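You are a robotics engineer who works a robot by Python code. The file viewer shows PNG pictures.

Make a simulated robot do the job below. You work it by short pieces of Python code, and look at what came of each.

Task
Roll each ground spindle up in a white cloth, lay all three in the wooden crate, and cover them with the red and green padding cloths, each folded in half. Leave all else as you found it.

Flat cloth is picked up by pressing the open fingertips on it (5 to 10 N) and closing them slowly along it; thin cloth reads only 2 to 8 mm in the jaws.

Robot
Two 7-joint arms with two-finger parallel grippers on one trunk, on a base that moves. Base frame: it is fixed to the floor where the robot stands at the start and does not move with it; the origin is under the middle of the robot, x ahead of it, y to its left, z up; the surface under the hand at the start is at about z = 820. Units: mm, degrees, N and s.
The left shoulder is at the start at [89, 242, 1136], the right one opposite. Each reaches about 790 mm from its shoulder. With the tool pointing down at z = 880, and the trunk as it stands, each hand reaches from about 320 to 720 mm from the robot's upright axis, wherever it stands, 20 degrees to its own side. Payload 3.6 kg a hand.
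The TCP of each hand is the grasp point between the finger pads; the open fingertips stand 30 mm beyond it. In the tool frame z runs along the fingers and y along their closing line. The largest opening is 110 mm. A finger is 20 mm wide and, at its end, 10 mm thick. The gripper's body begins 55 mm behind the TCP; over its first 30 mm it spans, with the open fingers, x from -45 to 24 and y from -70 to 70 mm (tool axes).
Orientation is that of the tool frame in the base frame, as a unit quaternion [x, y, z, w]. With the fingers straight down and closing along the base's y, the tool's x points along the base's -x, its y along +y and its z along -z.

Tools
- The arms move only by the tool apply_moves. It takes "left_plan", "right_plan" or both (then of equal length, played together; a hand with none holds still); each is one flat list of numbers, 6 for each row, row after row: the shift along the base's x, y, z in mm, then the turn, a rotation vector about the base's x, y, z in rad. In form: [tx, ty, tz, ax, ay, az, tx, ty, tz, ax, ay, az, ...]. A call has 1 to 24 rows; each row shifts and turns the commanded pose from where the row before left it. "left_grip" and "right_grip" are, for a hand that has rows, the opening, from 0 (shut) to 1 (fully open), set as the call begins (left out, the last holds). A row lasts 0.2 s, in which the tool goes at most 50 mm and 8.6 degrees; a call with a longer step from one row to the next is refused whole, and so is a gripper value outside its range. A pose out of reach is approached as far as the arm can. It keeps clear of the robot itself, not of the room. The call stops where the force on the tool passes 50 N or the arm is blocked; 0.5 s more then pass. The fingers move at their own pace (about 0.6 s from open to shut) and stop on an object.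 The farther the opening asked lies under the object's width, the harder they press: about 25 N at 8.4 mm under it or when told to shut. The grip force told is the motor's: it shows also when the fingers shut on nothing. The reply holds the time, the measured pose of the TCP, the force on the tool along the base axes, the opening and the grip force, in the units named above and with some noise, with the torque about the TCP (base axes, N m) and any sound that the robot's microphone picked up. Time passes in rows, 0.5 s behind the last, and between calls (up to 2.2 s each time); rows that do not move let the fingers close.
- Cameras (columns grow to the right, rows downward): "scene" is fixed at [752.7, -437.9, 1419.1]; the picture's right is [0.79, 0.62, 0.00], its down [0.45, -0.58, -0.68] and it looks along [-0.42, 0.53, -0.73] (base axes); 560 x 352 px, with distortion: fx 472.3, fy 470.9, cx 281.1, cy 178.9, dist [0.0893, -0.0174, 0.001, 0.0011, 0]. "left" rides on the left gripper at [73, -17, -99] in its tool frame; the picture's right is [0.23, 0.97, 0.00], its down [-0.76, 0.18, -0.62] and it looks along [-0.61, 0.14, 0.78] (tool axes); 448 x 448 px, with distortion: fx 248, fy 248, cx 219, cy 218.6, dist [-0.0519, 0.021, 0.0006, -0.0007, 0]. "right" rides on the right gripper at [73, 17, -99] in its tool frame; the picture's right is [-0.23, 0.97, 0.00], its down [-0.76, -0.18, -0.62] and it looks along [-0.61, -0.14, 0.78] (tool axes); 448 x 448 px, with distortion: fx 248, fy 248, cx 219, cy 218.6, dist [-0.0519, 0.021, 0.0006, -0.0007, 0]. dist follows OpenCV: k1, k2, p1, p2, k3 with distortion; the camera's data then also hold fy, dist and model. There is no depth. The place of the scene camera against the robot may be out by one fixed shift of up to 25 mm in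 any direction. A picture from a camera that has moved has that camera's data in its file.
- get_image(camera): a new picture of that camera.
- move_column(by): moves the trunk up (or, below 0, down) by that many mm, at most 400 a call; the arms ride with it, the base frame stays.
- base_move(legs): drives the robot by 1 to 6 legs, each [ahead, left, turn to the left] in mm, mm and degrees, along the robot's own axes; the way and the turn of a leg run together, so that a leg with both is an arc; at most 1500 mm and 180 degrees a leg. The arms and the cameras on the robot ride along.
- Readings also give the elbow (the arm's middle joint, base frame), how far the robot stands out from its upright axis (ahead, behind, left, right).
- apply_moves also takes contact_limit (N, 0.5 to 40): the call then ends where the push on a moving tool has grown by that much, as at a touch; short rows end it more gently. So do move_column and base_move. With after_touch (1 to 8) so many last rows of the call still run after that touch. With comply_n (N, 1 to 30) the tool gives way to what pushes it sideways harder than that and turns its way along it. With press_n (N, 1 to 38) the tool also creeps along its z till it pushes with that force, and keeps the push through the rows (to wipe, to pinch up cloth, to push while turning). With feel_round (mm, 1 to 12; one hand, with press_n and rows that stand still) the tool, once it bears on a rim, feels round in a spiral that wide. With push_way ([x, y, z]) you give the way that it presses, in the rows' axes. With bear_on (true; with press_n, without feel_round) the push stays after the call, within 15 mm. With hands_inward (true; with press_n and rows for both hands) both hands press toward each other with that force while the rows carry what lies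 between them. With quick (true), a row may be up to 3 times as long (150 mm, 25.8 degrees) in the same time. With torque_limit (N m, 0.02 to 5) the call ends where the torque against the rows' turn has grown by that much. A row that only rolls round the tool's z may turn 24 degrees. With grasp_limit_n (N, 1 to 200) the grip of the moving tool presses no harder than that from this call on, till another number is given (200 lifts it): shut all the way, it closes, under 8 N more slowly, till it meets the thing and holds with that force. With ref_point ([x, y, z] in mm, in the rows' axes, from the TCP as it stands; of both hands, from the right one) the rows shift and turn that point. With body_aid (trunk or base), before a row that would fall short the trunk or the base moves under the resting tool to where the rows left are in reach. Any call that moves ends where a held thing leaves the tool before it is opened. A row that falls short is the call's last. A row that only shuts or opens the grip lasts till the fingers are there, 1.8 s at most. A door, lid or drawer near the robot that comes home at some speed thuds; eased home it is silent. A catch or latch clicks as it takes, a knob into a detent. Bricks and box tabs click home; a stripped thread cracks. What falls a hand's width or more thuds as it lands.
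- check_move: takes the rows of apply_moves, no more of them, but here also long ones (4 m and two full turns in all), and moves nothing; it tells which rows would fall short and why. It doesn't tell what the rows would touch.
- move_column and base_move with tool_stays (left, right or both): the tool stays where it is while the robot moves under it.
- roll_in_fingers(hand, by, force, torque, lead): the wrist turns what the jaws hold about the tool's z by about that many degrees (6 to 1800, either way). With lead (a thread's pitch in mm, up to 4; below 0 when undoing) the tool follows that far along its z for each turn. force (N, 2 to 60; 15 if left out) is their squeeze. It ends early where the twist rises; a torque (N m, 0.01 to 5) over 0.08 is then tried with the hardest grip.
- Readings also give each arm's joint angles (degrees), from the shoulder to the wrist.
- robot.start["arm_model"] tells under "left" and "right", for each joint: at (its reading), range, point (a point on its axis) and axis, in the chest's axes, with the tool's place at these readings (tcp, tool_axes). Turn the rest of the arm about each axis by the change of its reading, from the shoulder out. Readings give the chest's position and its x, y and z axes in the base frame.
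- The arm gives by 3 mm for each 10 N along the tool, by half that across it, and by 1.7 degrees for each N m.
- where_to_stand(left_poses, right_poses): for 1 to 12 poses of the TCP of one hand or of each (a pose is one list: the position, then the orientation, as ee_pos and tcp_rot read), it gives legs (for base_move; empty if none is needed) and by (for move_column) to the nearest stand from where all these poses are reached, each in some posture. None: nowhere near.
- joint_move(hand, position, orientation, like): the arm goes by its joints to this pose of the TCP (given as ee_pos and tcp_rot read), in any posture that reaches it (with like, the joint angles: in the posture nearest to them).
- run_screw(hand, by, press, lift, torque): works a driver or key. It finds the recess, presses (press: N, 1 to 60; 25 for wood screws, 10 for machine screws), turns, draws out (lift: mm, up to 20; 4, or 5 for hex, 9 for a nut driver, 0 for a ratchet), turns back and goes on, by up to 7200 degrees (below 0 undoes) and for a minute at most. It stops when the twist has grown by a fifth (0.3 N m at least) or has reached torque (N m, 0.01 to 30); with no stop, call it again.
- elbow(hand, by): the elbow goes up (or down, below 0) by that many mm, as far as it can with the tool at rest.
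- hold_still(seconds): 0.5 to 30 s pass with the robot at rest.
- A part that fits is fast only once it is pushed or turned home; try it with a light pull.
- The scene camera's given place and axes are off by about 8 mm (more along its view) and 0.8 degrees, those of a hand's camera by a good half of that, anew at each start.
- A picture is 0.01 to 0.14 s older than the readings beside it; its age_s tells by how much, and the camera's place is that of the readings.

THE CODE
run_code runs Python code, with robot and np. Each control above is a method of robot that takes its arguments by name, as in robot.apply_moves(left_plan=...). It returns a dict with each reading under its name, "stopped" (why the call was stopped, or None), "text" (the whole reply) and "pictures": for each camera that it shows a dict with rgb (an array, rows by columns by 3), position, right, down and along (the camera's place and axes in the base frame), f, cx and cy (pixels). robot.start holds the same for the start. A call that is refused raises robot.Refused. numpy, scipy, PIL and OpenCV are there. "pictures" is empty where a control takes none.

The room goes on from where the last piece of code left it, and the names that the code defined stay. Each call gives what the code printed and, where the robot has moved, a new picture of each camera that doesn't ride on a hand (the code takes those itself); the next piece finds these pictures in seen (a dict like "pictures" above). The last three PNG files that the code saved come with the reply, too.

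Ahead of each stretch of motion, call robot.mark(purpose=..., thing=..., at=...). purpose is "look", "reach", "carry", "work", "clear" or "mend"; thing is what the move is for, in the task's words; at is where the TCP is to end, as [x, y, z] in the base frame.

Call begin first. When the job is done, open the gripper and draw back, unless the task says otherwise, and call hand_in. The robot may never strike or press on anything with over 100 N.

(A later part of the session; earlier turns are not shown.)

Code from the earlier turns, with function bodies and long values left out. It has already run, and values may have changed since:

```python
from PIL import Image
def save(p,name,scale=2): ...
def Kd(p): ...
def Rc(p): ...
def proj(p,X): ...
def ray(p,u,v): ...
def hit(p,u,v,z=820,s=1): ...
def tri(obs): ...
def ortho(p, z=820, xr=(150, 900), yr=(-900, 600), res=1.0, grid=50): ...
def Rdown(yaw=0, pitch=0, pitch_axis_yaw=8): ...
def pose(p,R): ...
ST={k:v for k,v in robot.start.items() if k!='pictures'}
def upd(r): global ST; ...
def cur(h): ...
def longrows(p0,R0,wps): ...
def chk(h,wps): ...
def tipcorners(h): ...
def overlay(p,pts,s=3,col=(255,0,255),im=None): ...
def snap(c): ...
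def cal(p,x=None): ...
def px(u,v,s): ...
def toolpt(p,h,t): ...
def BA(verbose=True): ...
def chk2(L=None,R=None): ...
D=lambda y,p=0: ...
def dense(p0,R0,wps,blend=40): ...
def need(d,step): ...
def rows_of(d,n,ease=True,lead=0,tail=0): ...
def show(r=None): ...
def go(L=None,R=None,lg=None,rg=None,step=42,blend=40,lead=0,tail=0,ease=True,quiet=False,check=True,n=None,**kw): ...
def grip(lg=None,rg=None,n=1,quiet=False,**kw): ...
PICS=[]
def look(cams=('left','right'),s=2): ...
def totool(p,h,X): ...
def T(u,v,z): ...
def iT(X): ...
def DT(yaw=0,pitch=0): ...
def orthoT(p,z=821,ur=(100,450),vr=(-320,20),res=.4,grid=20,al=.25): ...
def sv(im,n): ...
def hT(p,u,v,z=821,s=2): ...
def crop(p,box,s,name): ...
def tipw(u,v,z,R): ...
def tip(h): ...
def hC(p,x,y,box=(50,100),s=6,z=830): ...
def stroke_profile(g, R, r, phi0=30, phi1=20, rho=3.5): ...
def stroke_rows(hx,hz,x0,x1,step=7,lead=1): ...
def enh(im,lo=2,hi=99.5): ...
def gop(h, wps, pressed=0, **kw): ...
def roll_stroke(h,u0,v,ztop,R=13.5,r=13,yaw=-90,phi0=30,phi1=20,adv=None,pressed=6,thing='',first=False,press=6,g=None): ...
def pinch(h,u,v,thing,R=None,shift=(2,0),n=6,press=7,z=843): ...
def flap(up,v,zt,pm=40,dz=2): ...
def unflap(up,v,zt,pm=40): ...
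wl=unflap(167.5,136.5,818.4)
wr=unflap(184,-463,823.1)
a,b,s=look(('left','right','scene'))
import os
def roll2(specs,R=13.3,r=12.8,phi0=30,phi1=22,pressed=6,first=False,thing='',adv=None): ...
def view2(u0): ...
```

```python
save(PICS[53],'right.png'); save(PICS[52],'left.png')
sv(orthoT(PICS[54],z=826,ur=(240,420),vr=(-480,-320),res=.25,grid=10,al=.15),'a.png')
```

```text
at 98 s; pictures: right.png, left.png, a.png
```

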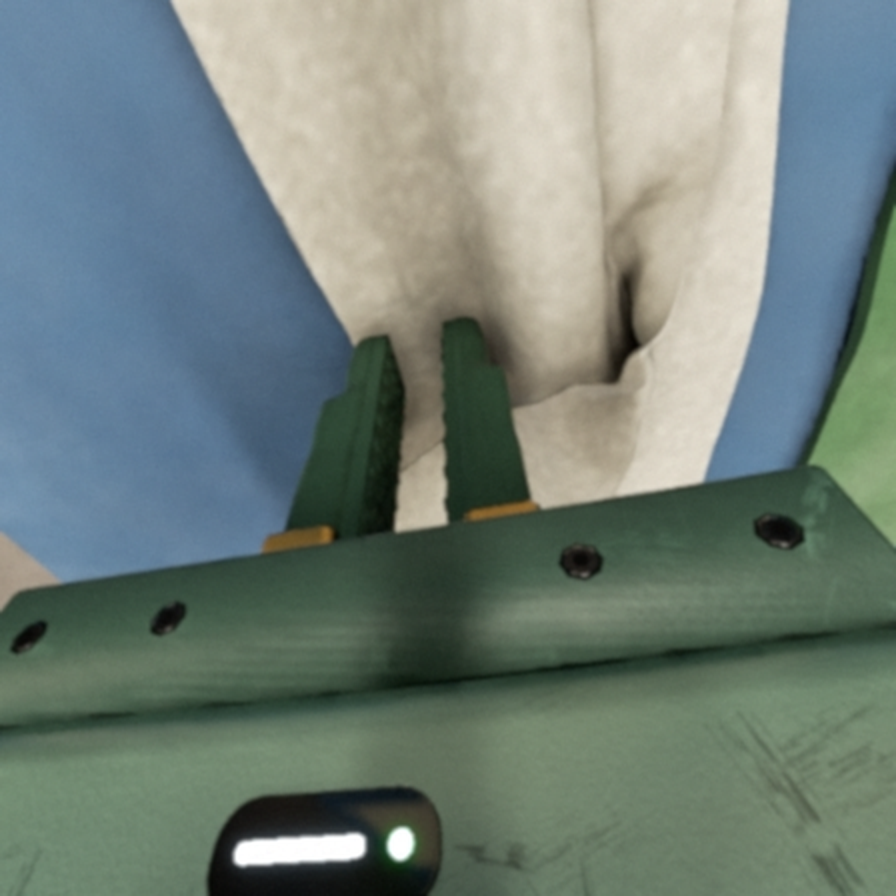

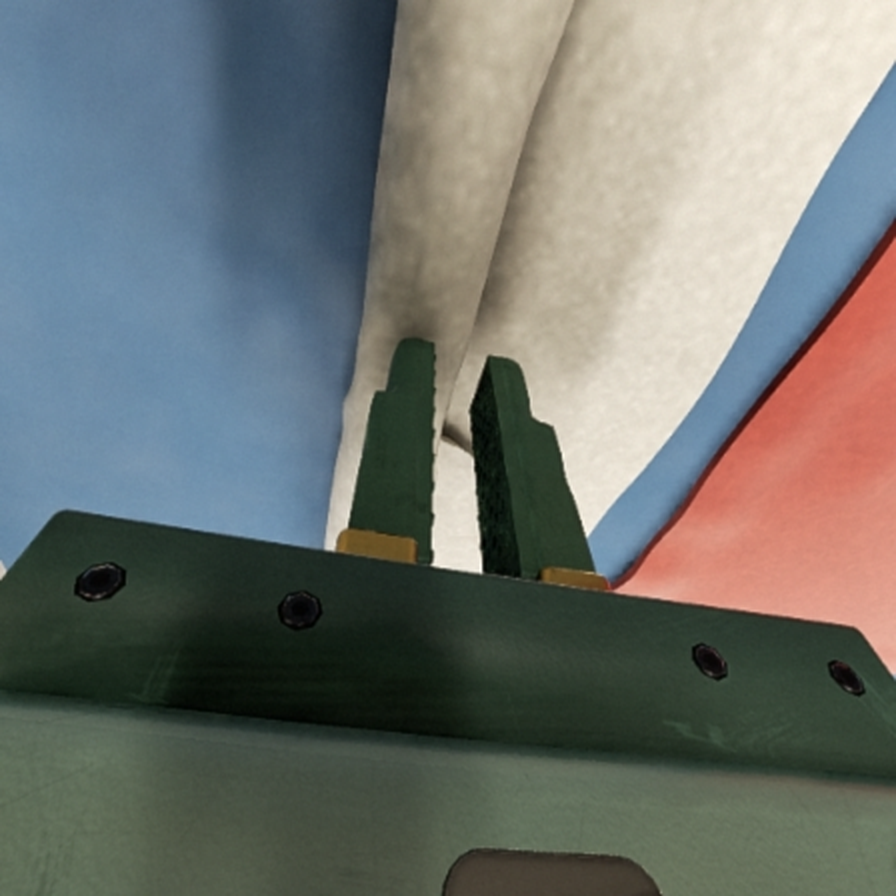

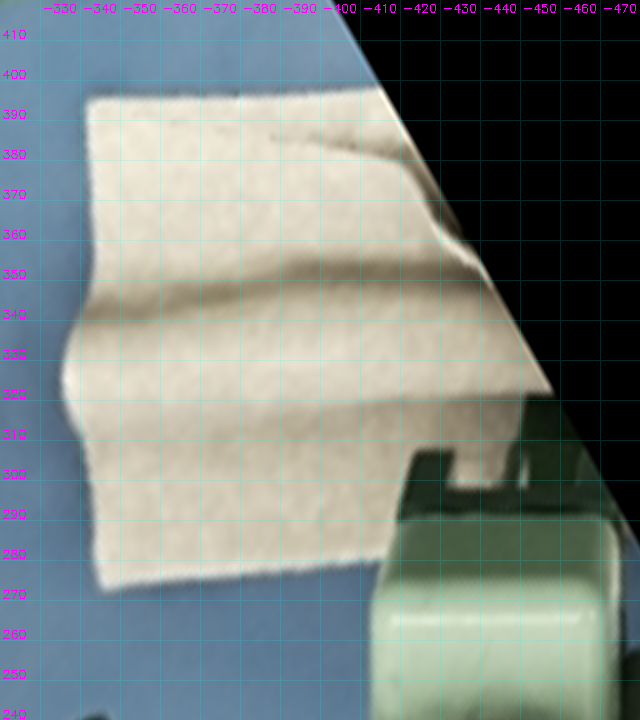

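```python
robot.mark(purpose='mend',thing='take the spindle back into the fold of the right white cloth',at=T(342,-463,859).tolist())
gop('right',[tipw(304,-463,858,DT(-90)),tipw(325,-463,868,DT(-90))],pressed=4.7,step=16,blend=10,quiet=True)
go(R=[tipw(342,-463,862,DT(-90))],rg=46/110,step=8,quiet=True); show()
b=look(('right',))[0]
sv(orthoT(b,z=836,ur=(250,420),vr=(-600,-330),res=.3,grid=10,al=.15),'a.png')
```

```text
left [276.3 172.1 872.2] rpy [ -0.2   0.  -82.8] w 13.8 g 0.5 F [-1.2, 1.0, 8.6] T [-0.01, 0.11, -0.01] q [77.4, 58.5, -73.2, 106.3, 112.6, -109.4, -8.8]
right [ 397.4 -415.9  891.9] rpy [ -0.5  -0.1 -83.2] w 46.0 g 0.0 F [-0.3, 0.1, -0.1] T [0.0, -0.03, -0.01] q [112.2, 49.1, -115.8, 95.2, -108.9, 86.3, -71.3]
pic 55 right
at 102 s; pictures: scene, right.png, a.png
```

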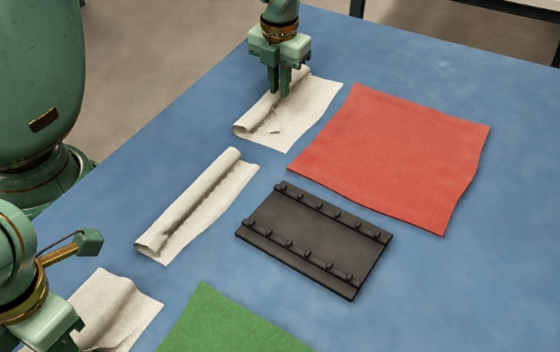

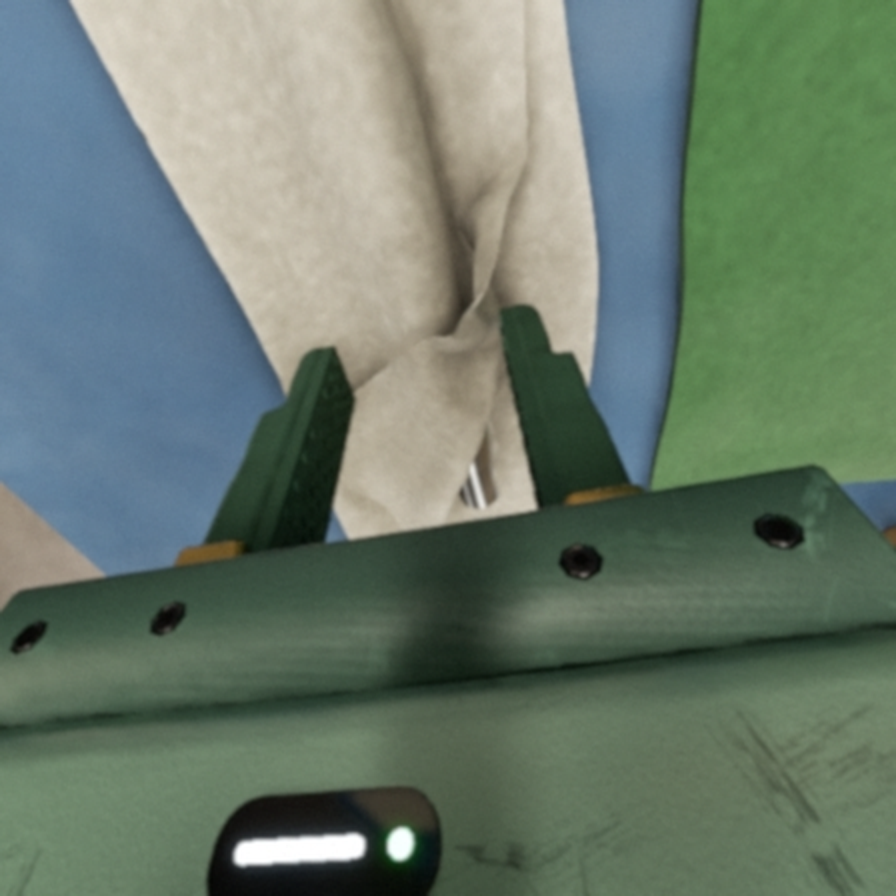

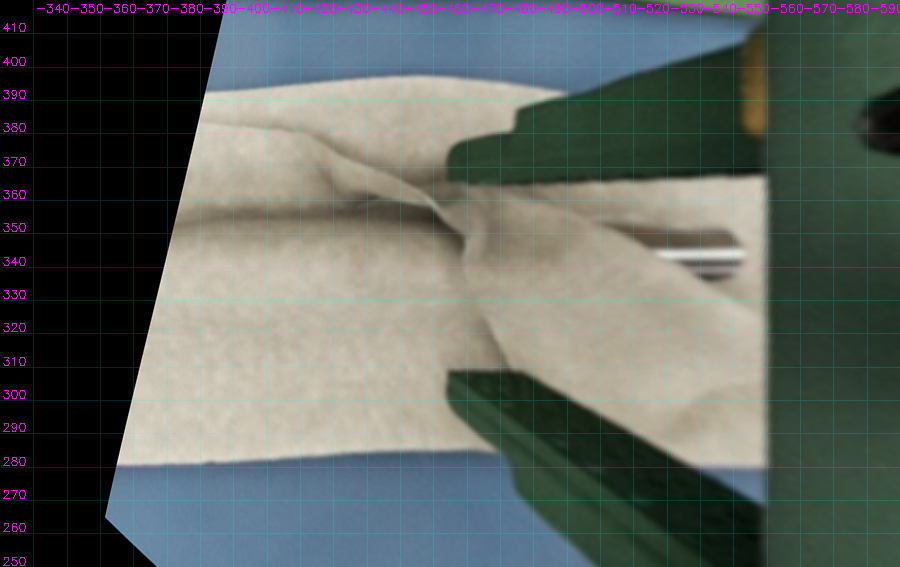

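```python
go(R=[tipw(342,-460,829,DT(-90))],step=12,quiet=True); show()
grip(rg=0)
robot.mark(purpose='mend',thing='take the spindle back into the fold of the right white cloth',at=T(244,-460,859).tolist())
go(R=[tipw(338,-460,833,DT(-90)),tipw(250,-460,833,DT(-90)),tipw(244,-460,829.5,DT(-90))],step=14,blend=3)
b,s=look(('right','scene'))
sv(orthoT(b,z=836,ur=(190,420),vr=(-600,-330),res=.3,grid=10,al=.15),'a.png')
crop(s,(0,212,200,352),6,'scene.png')
```

```text
left [276.3 172.1 872.2] rpy [ -0.2   0.  -82.8] w 13.8 g 0.1 F [-1.1, 0.8, 8.6] T [0.01, 0.11, -0.01] q [77.4, 58.5, -73.2, 106.3, 112.6, -109.4, -8.8]
right [ 396.7 -413.7  859.3] rpy [ -0.2   0.2 -82.7] w 46.0 g 0.1 F [-0.5, -0.4, 0.2] T [0.06, -0.07, -0.01] q [107.8, 48.5, -115.7, 94.3, -110.1, 81.8, -69.3]
left [276.2 172.2 872.2] rpy [ -0.2   0.  -82.8] w 13.8 g 0.4 F [-1.2, 0.7, 8.7] T [0.0, 0.1, -0.01] q [77.4, 58.5, -73.2, 106.3, 112.6, -109.4, -8.8]
right [ 396.7 -413.8  859.2] rpy [  0.1  -0.1 -82.7] w 25.6 g 24.9 F [-0.3, 0.1, 0.6] T [0.03, -0.01, -0.01] q [107.8, 48.5, -115.8, 94.4, -110.5, 81.8, -69.0]
t 103.7 stopped None base [-162.6, -194.2, 7.1]
>> right joints allow a turn about the tool's z of: [250.0, -100.0]
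left [276.1 172.1 872.3] rpy [ -0.2   0.  -82.8] w 13.8 g 0.6 F [-1.2, 0.8, 8.8] T [0.01, 0.12, -0.01] q [77.4, 58.5, -73.2, 106.3, 112.6, -109.4, -8.8]
right [ 300.1 -425.9  859.2] rpy [  0.2  -0.2 -82.7] w 25.6 g 25.4 F [0.1, -0.1, -5.5] T [0.03, 0.01, -0.01] q [110.2, 61.0, -118.3, 118.8, -120.2, 83.2, -56.1]
t 106.0 stopped None base [-162.6, -194.2, 7.1]
>> right joints allow a turn about the tool's z of: [240.0, -120.0]
pic 56 right
pic 57 scene
at 106 s; pictures: scene, right.png, a.png, scene.png
```

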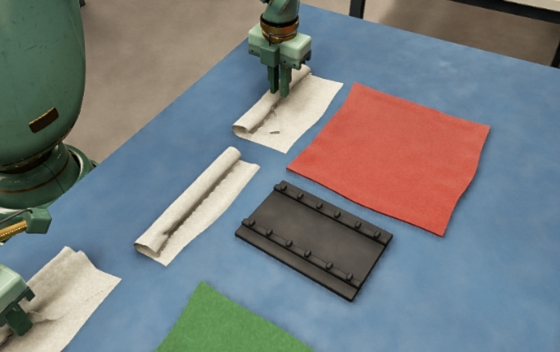

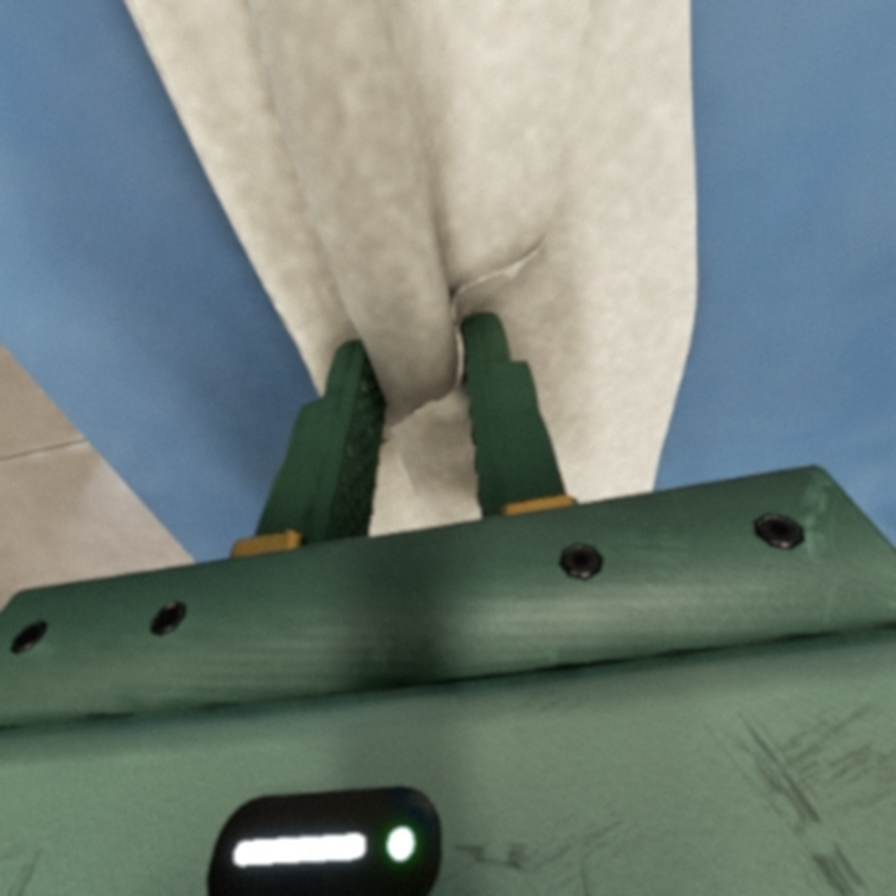

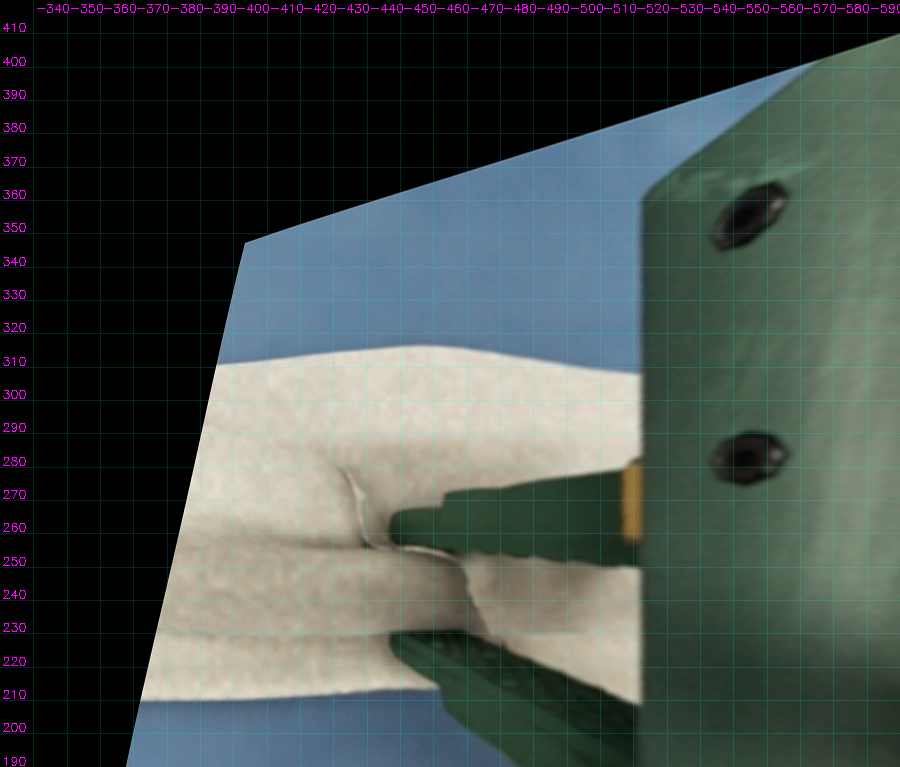

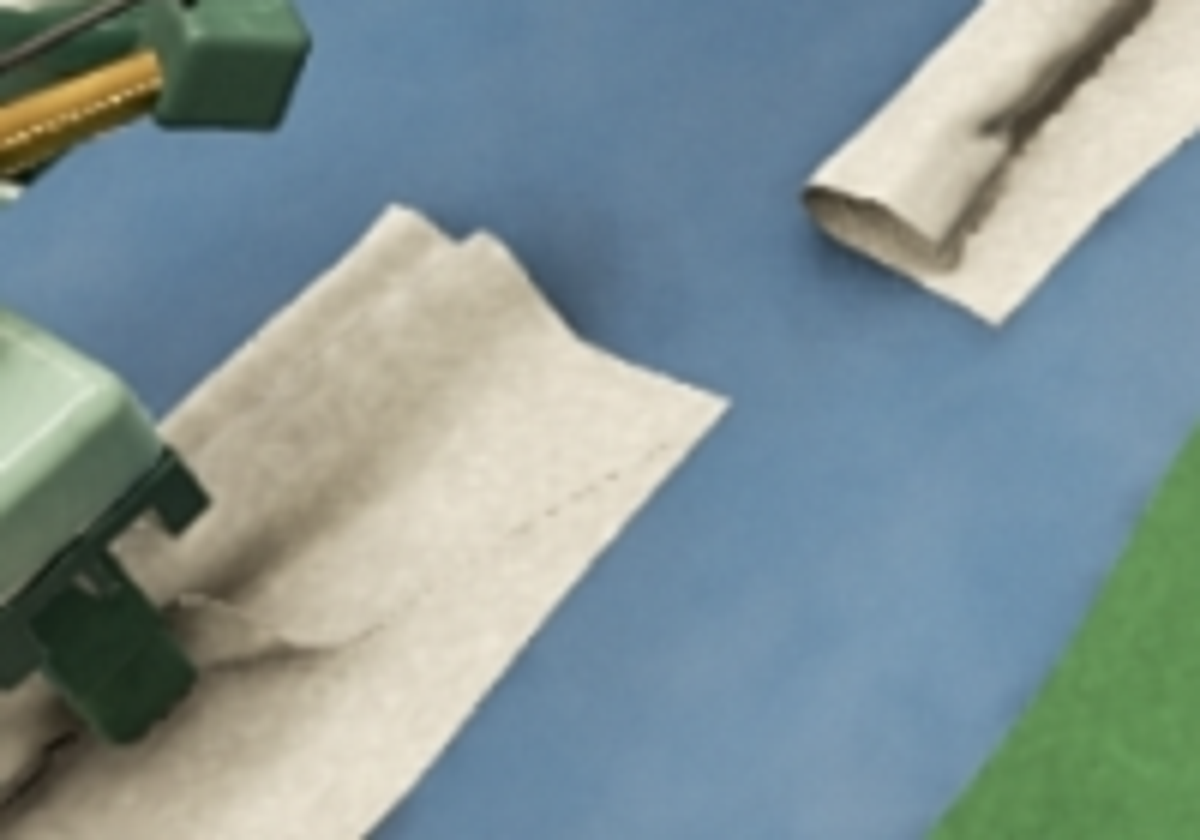

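```python
robot.mark(purpose='mend',thing='roll the spindle back into the fold of the right white cloth',at=T(184,-460,858).tolist())
r=go(R=[tipw(244,-460,824,DT(-90))],step=1.5,ease=False,contact_limit=3,quiet=True); print(tip('right'),ST['right_wrist_force'],r['stopped'])
z=tip('right')[2]
go(R=[tipw(184,-460,z,DT(-90))],rg=38/110,lead=2,step=6,quiet=True); show()
b,s=look(('right','scene'))
sv(orthoT(b,z=834,ur=(130,360),vr=(-600,-330),res=.3,grid=10,al=.15),'a.png')
crop(s,(0,212,200,352),6,'scene.png')
```

```text
[ 244.8 -460.3  828.8] [-0.3, 0.1, -4.4] stopped in row 3 (right hand): the force on the tool changed by as much as was asked; the commanded pose now lies on the row's line, as far along as the tool got
left [276.2 172.1 872.6] rpy [ -0.   -0.2 -82.7] w 13.8 g 0.0 F [-0.7, -0.2, 2.2] T [0.0, -0.01, 0.01] q [77.4, 58.6, -73.2, 106.4, 112.6, -109.3, -8.8]
right [ 240.3 -433.1  858.6] rpy [ -0.1   0.2 -82.6] w 37.6 g 0.8 F [1.3, 0.4, 0.5] T [0.0, -0.03, 0.0] q [110.2, 68.7, -119.9, 131.7, -126.6, 85.1, -50.7]
pic 58 right
pic 59 scene
at 110 s; pictures: scene, right.png, a.png, scene.png
```

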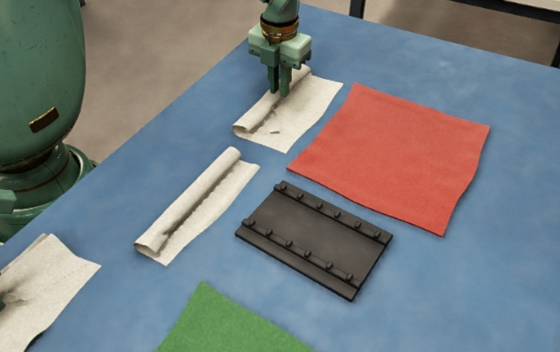

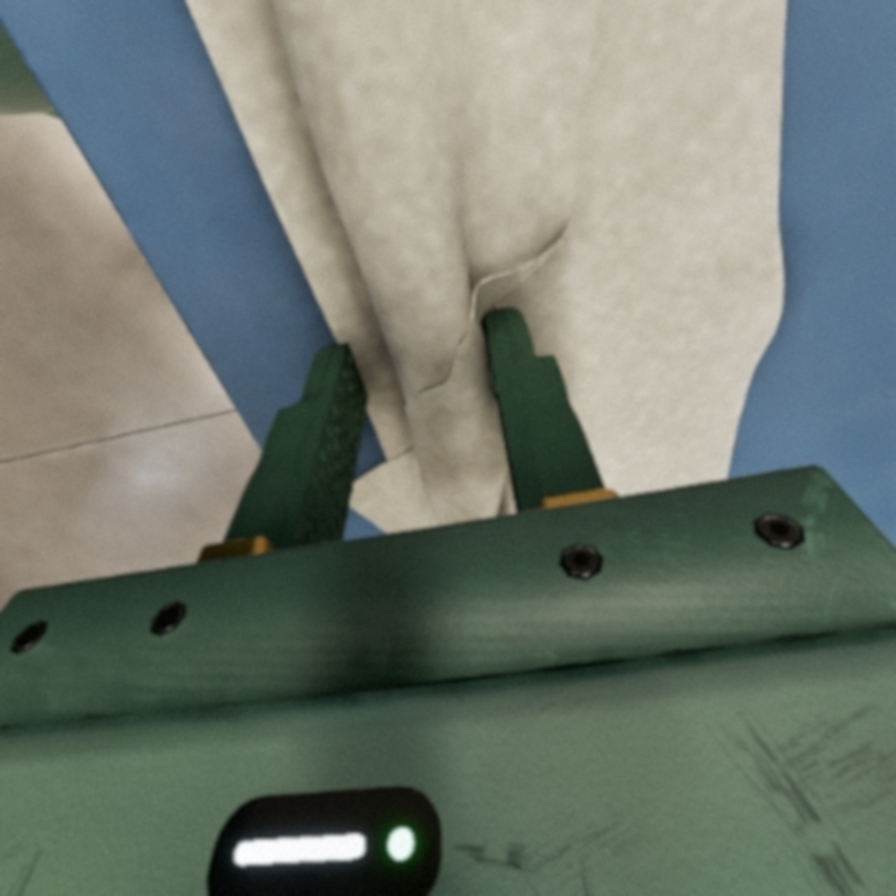

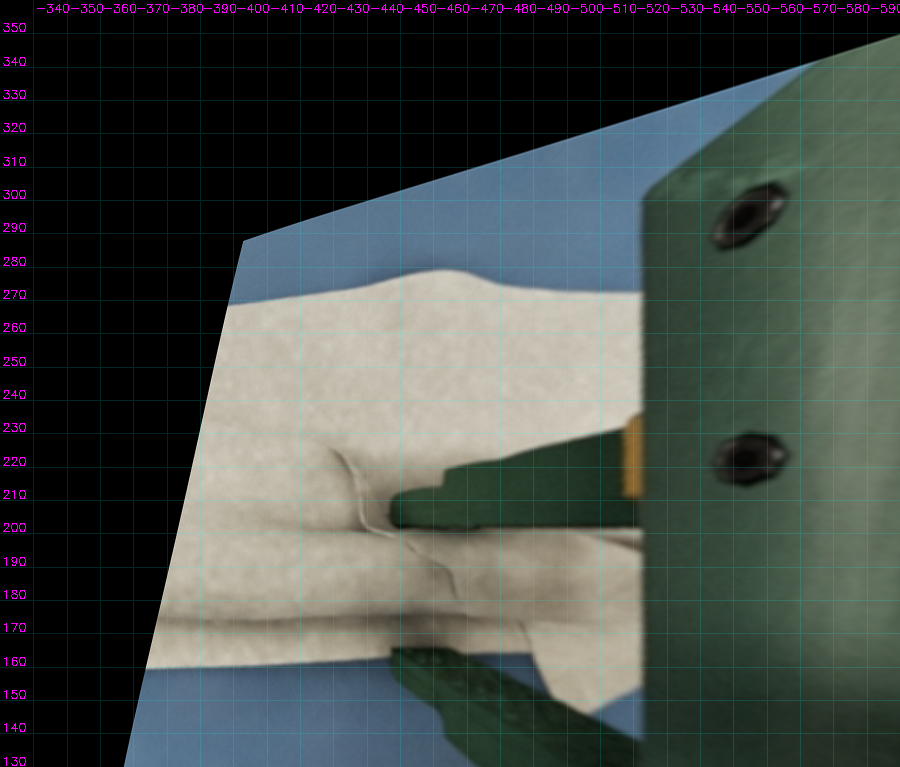

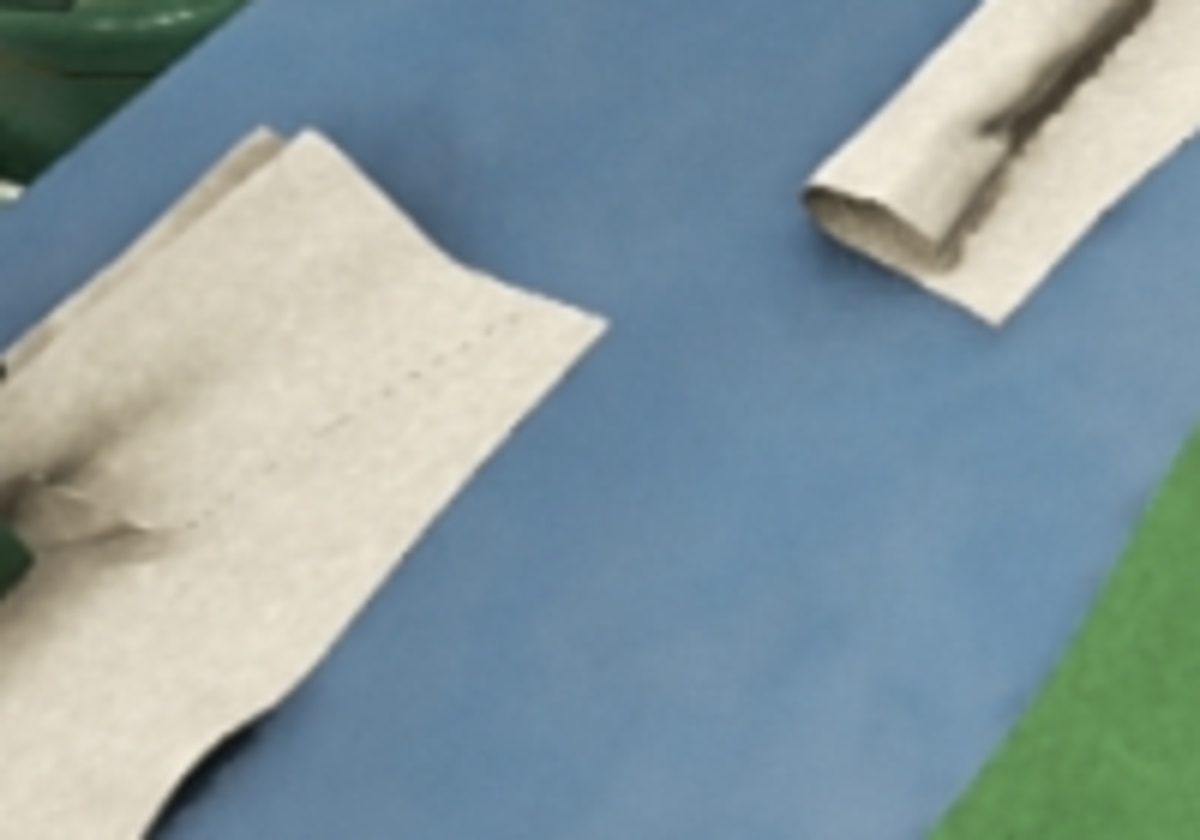

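```python
robot.mark(purpose='mend',thing='lift the spindle so that the right white cloth hangs straight',at=T(335,-460,1000).tolist())
go(R=[tipw(187.5,-460,828.6,DT(-90))],rg=0,n=2,tail=1,quiet=True); print(ST['right_gripper_width'],ST['right_wrist_force'])
go(R=[tipw(195,-460,870,DT(-90)),tipw(260,-460,950,DT(-90)),tipw(335,-460,970,DT(-90))],step=24,blend=30)
b,s=look(('right','scene'))
```

```text
25.6 [-1.3, -0.4, 2.5]
left [276.6 172.  872.5] rpy [  0.    0.  -82.7] w 13.8 g 0.3 F [-0.8, 0.3, 2.8] T [-0.01, 0.0, 0.0] q [77.4, 58.6, -73.2, 106.4, 112.6, -109.3, -8.8]
right [ 391.3 -414.3  999.5] rpy [  0.5  -0.2 -82.6] w 25.4 g 24.4 F [-0.4, -0.2, -5.6] T [0.03, -0.04, -0.01] q [123.9, 51.1, -111.8, 98.1, -108.5, 101.5, -77.9]
t 114.1 stopped None base [-162.6, -194.2, 7.1]
>> right joints allow a turn about the tool's z of: [280.0, -90.0]
pic 60 right
pic 61 scene
at 115 s; pictures: scene, right.png, scene.png
```

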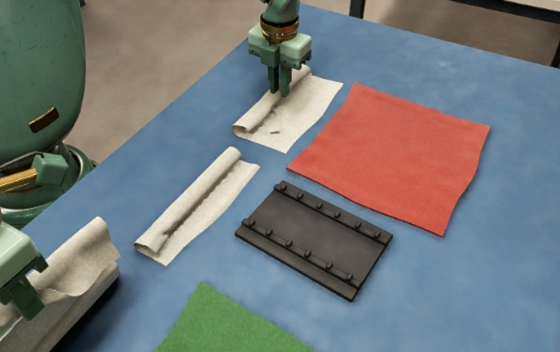

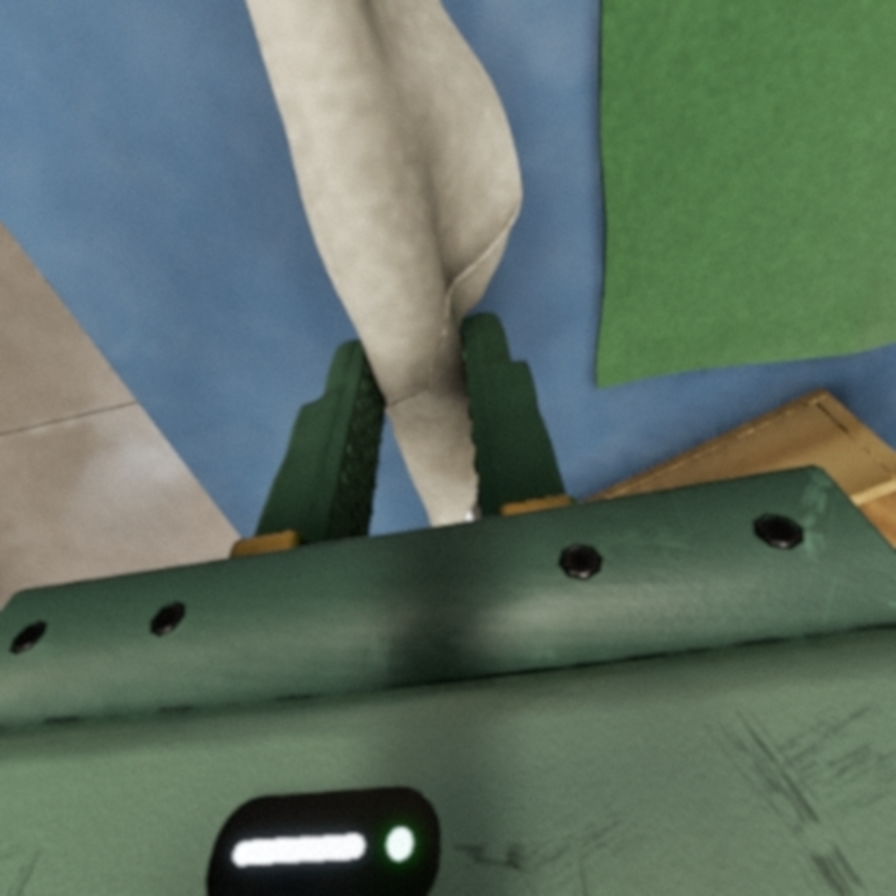

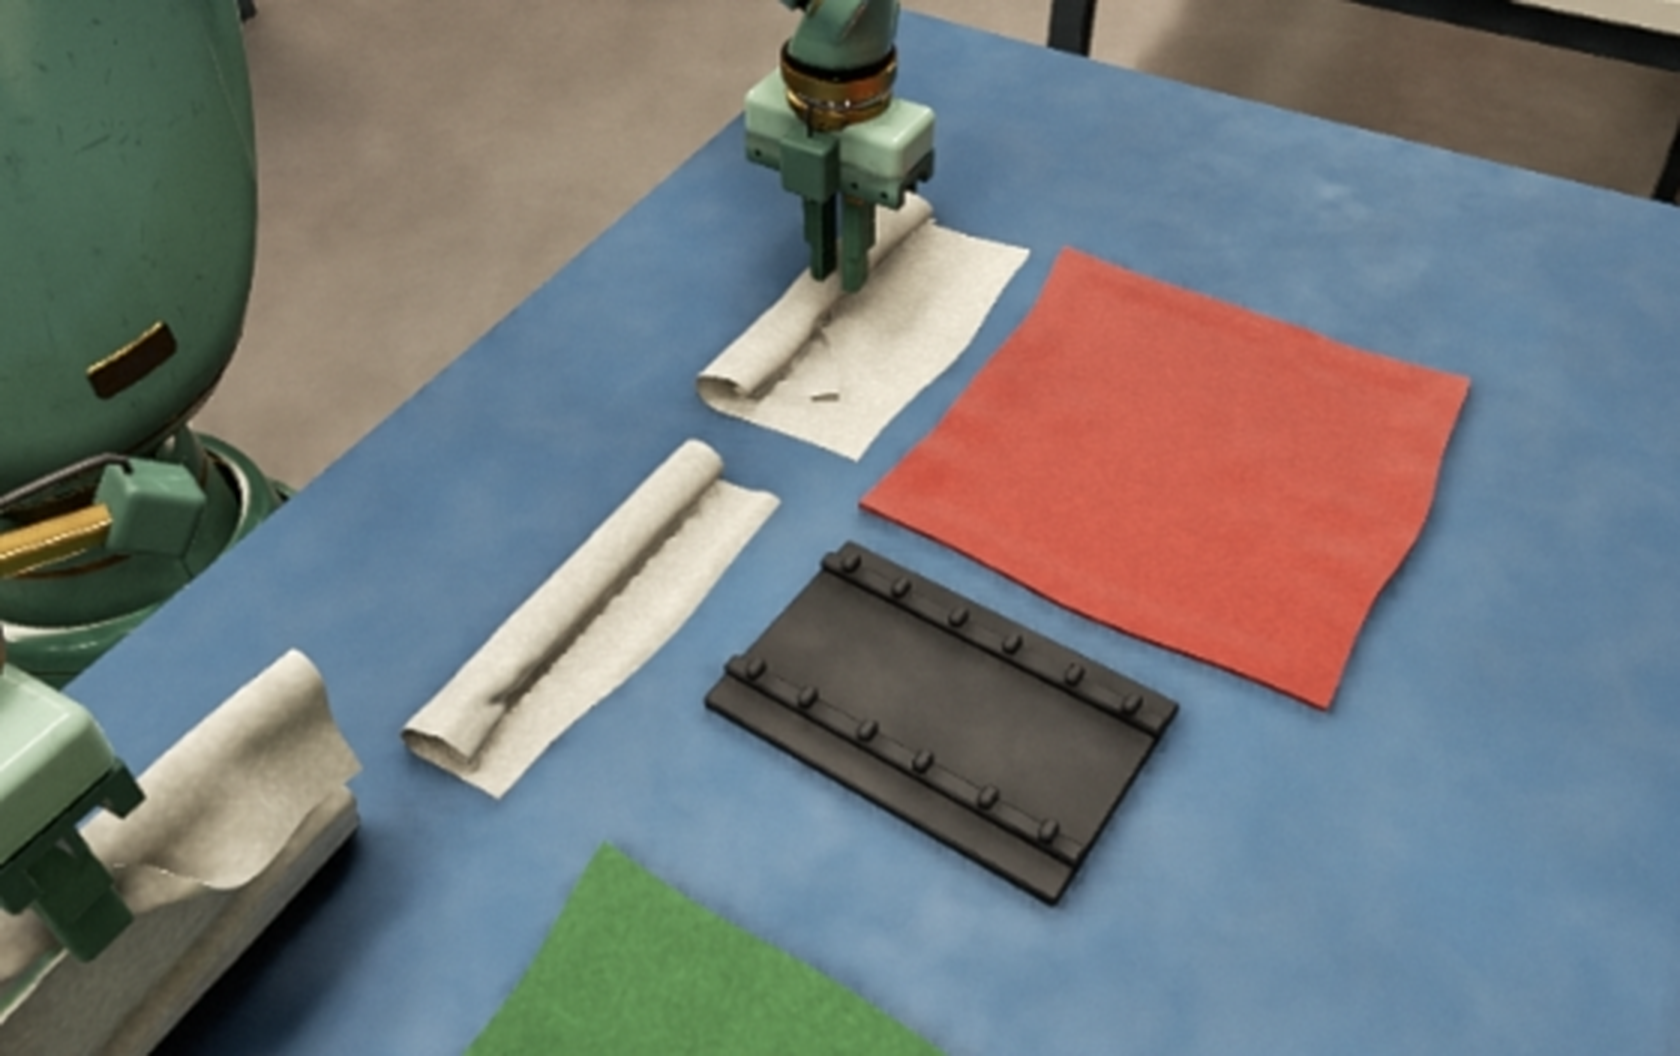

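```python
robot.mark(purpose='mend',thing='lay the right white cloth out ahead of its spindle',at=T(205,-460,859).tolist())
go(R=[tipw(368,-460,979,DT(-90)),tipw(335,-460,955,DT(-90)),tipw(275,-460,890,DT(-90)),tipw(232,-460,846,DT(-90)),tipw(205,-460,831,DT(-90))],step=16,blend=14,quiet=True)
r=go(R=[tipw(204,-460,825,DT(-90))],step=1.5,ease=False,contact_limit=3,quiet=True); print(tip('right'),ST['right_wrist_force'],r['stopped'])
b,s=look(('right','scene'))
sv(orthoT(b,z=834,ur=(150,380),vr=(-600,-330),res=.3,grid=10,al=.15),'a.png')
crop(s,(0,212,200,352),6,'scene.png')
```

```text
[ 204.7 -460.6  831.6] [0.0, -0.2, -4.8] stopped in row 2 (right hand): the force on the tool changed by as much as was asked; the commanded pose now lies on the row's line, as far along as the tool got
pic 62 right
pic 63 scene
at 120 s; pictures: scene, right.png, a.png, scene.png
```

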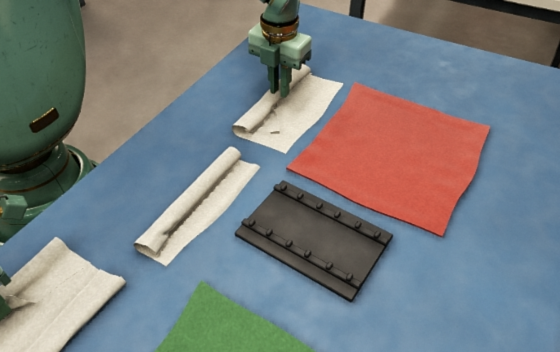

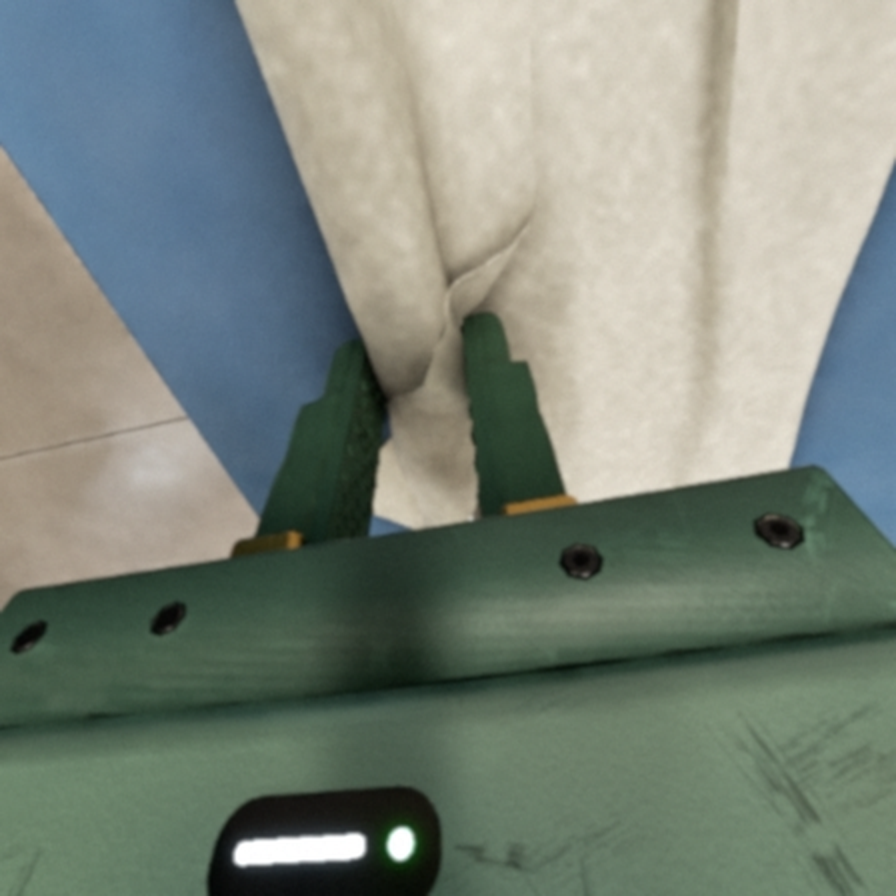

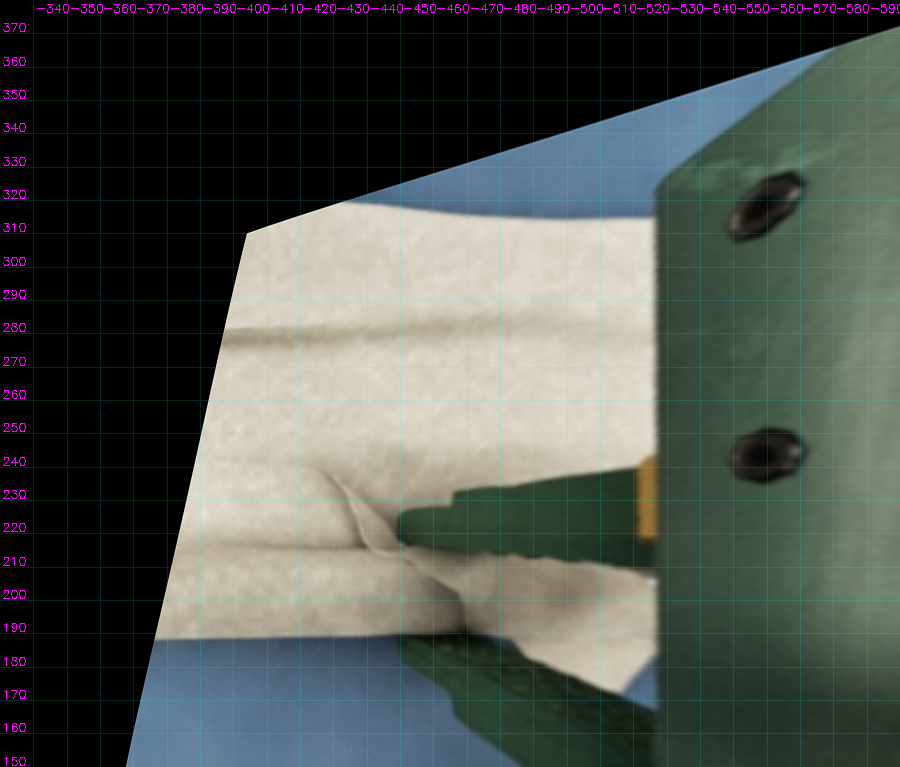

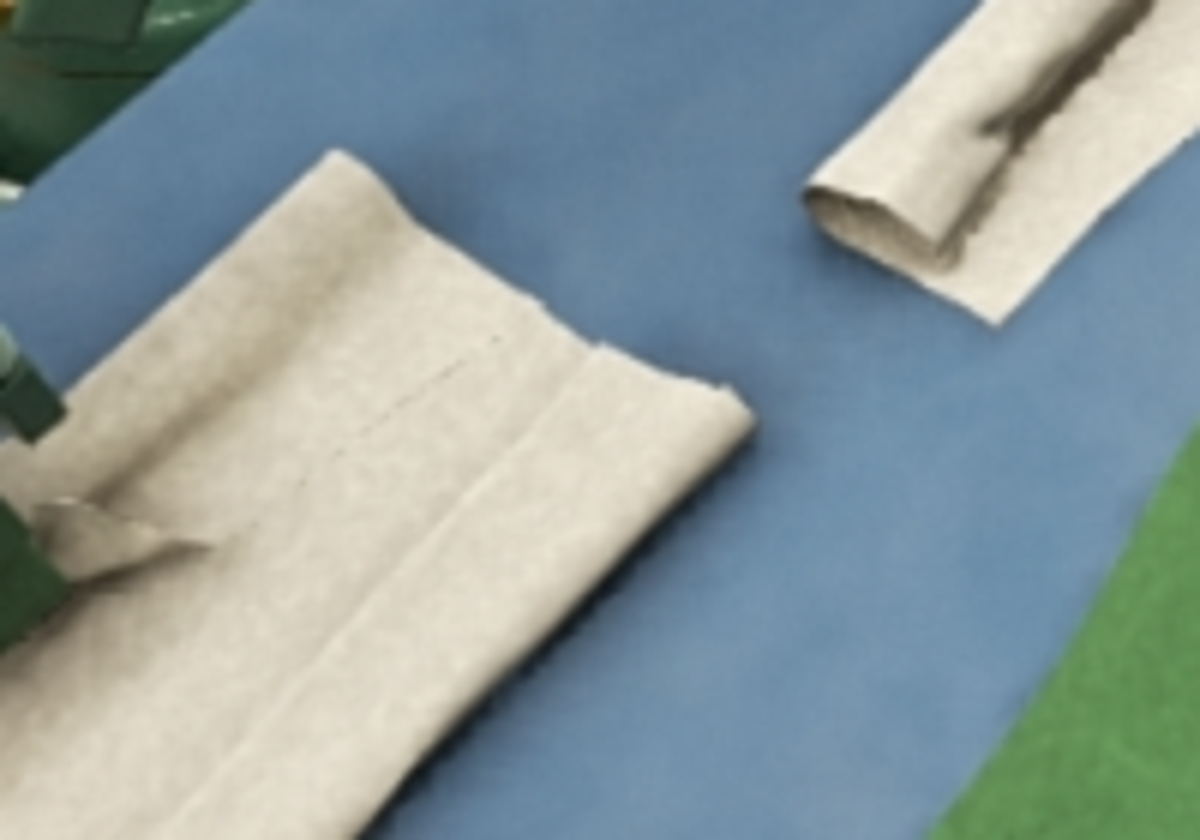

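```python
hxR,hzR,rxR,_=stroke_profile(14,13,12.6,14,22); hxL,hzL,rxL,_=stroke_profile(14,13.4,12.9,22,22)
robot.mark(purpose='reach',thing='tops of the covered spindles',at=T(204+hxR[0],-458,880).tolist())
grip(rg=38/110,quiet=True)
print(ST['left_wrist_force'],tip('left'))
go(R=[tipw(204.5,-460,862,DT(-90))],L=[tipw(294.5,136,857,DT(-90))],step=14,quiet=True)
go(R=[tipw(204+hxR[0],-458,862,DT(-90)),tipw(204+hxR[0],-458,856,DT(-90))],L=[tipw(276+hxL[0]+2,136,858,DT(-90)),tipw(276+hxL[0],136,847,DT(-90))],rg=14/110,step=16,blend=6,quiet=True); show()
view2(160)
```

```text
[-0.9, 0.0, 3.0] [295.6 135.9 842.5]
left [237.4 166.2 877.7] rpy [ -0.1   0.3 -82.8] w 13.6 g 0.1 F [-0.5, 0.1, 0.0] T [-0.02, -0.06, 0.0] q [76.9, 63.8, -73.9, 116.3, 113.0, -109.1, -4.0]
right [ 242.7 -430.6  885.5] rpy [  0.2  -0.  -82.9] w 14.4 g 0.2 F [0.0, -0.6, 0.5] T [0.08, 0.0, 0.0] q [113.5, 69.2, -117.6, 132.9, -124.4, 89.7, -52.5]
pic 64 left
pic 65 right
pic 66 scene
at 123 s; pictures: scene, a.png, b.png
```

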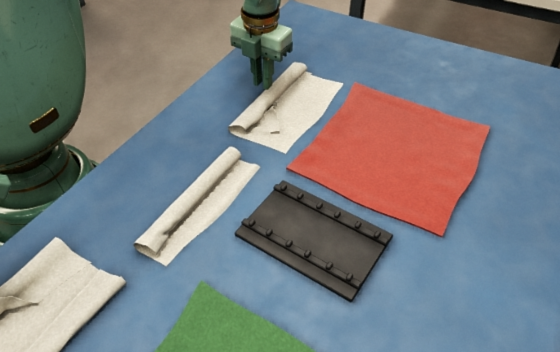

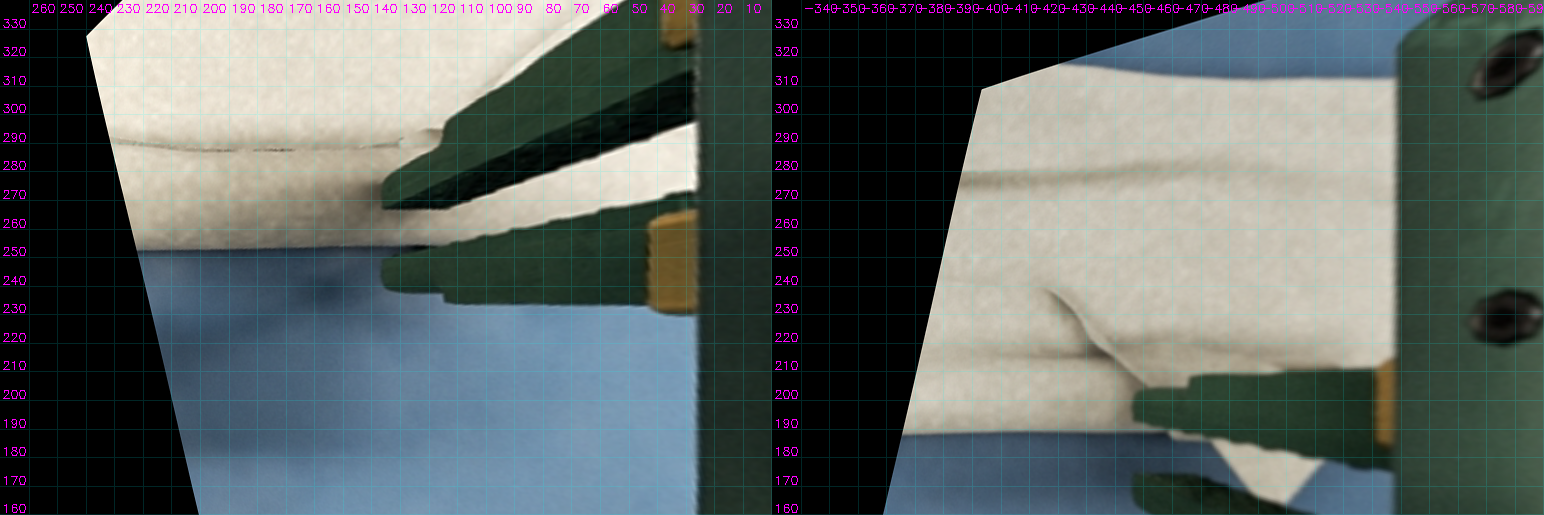

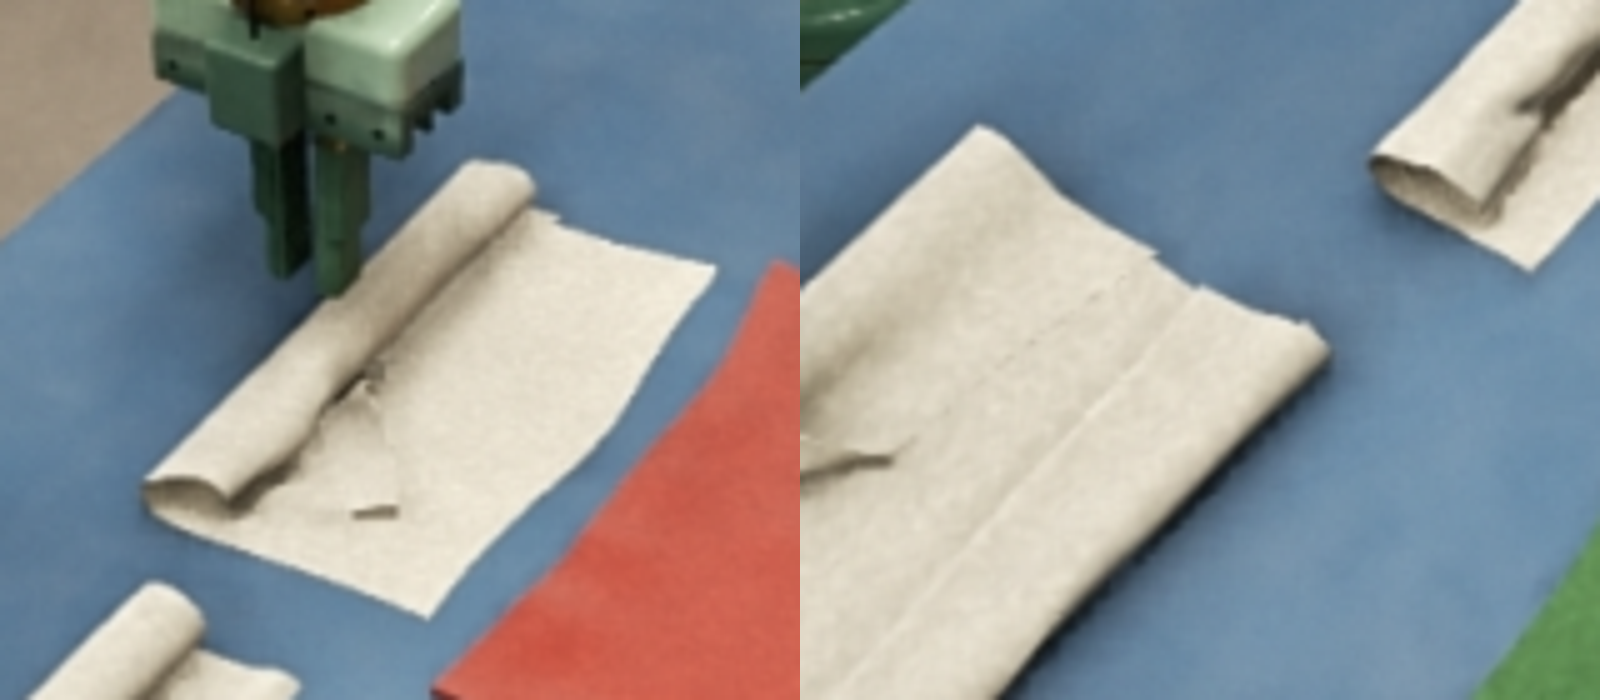

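```python
def touch(h,u,v,zlow,lim=2.5):
    K='L' if h=='left' else 'R'; t=tip(h)
    r=go(**{K:[tipw(u,v,max(t[2]-2,zlow+3),DT(-90)),tipw(u,v,zlow,DT(-90))]},step=3,ease=False,contact_limit=lim,blend=1,quiet=True)
    print(h,'touch',tip(h),ST[h+'_wrist_force'],bool(r['stopped'])); return bool(r['stopped'])
hx,hz,rx,rel=stroke_profile(14,13.2,12.8,14,22)
ok1=touch('right',202+hx[0],-458,840); ok2=touch('left',269+hx[0],136,838)
if ok1 and ok2:
    robot.mark(purpose='work',thing='roll the spindles up in the left and right white cloths',at=T(269+hx[-1],136,872).tolist())
    rows=stroke_rows(hx,hz,hx[0],hx[-1])
    rr=upd(robot.apply_moves(left_plan=rows,right_plan=rows,press_n=6))
    for h in('left','right'): print(h,'end',tip(h),ST[h+'_wrist_force'],rr['stopped'])
    print(rx[-1])
view2(200)
```

```text
right touch [ 184.2 -457.9  847.2] [-0.2, 0.0, 1.7] True
left touch [251.5 135.7 840.4] [-0.6, 0.1, 0.0] True
left end [325.5 135.4 842.7] [-1.1, 0.7, 8.6] None
right end [ 257.4 -458.   848.1] [-1.2, 0.3, 8.8] None
37.09033641744176
pic 67 left
pic 68 right
pic 69 scene
at 129 s; pictures: scene, a.png, b.png
```

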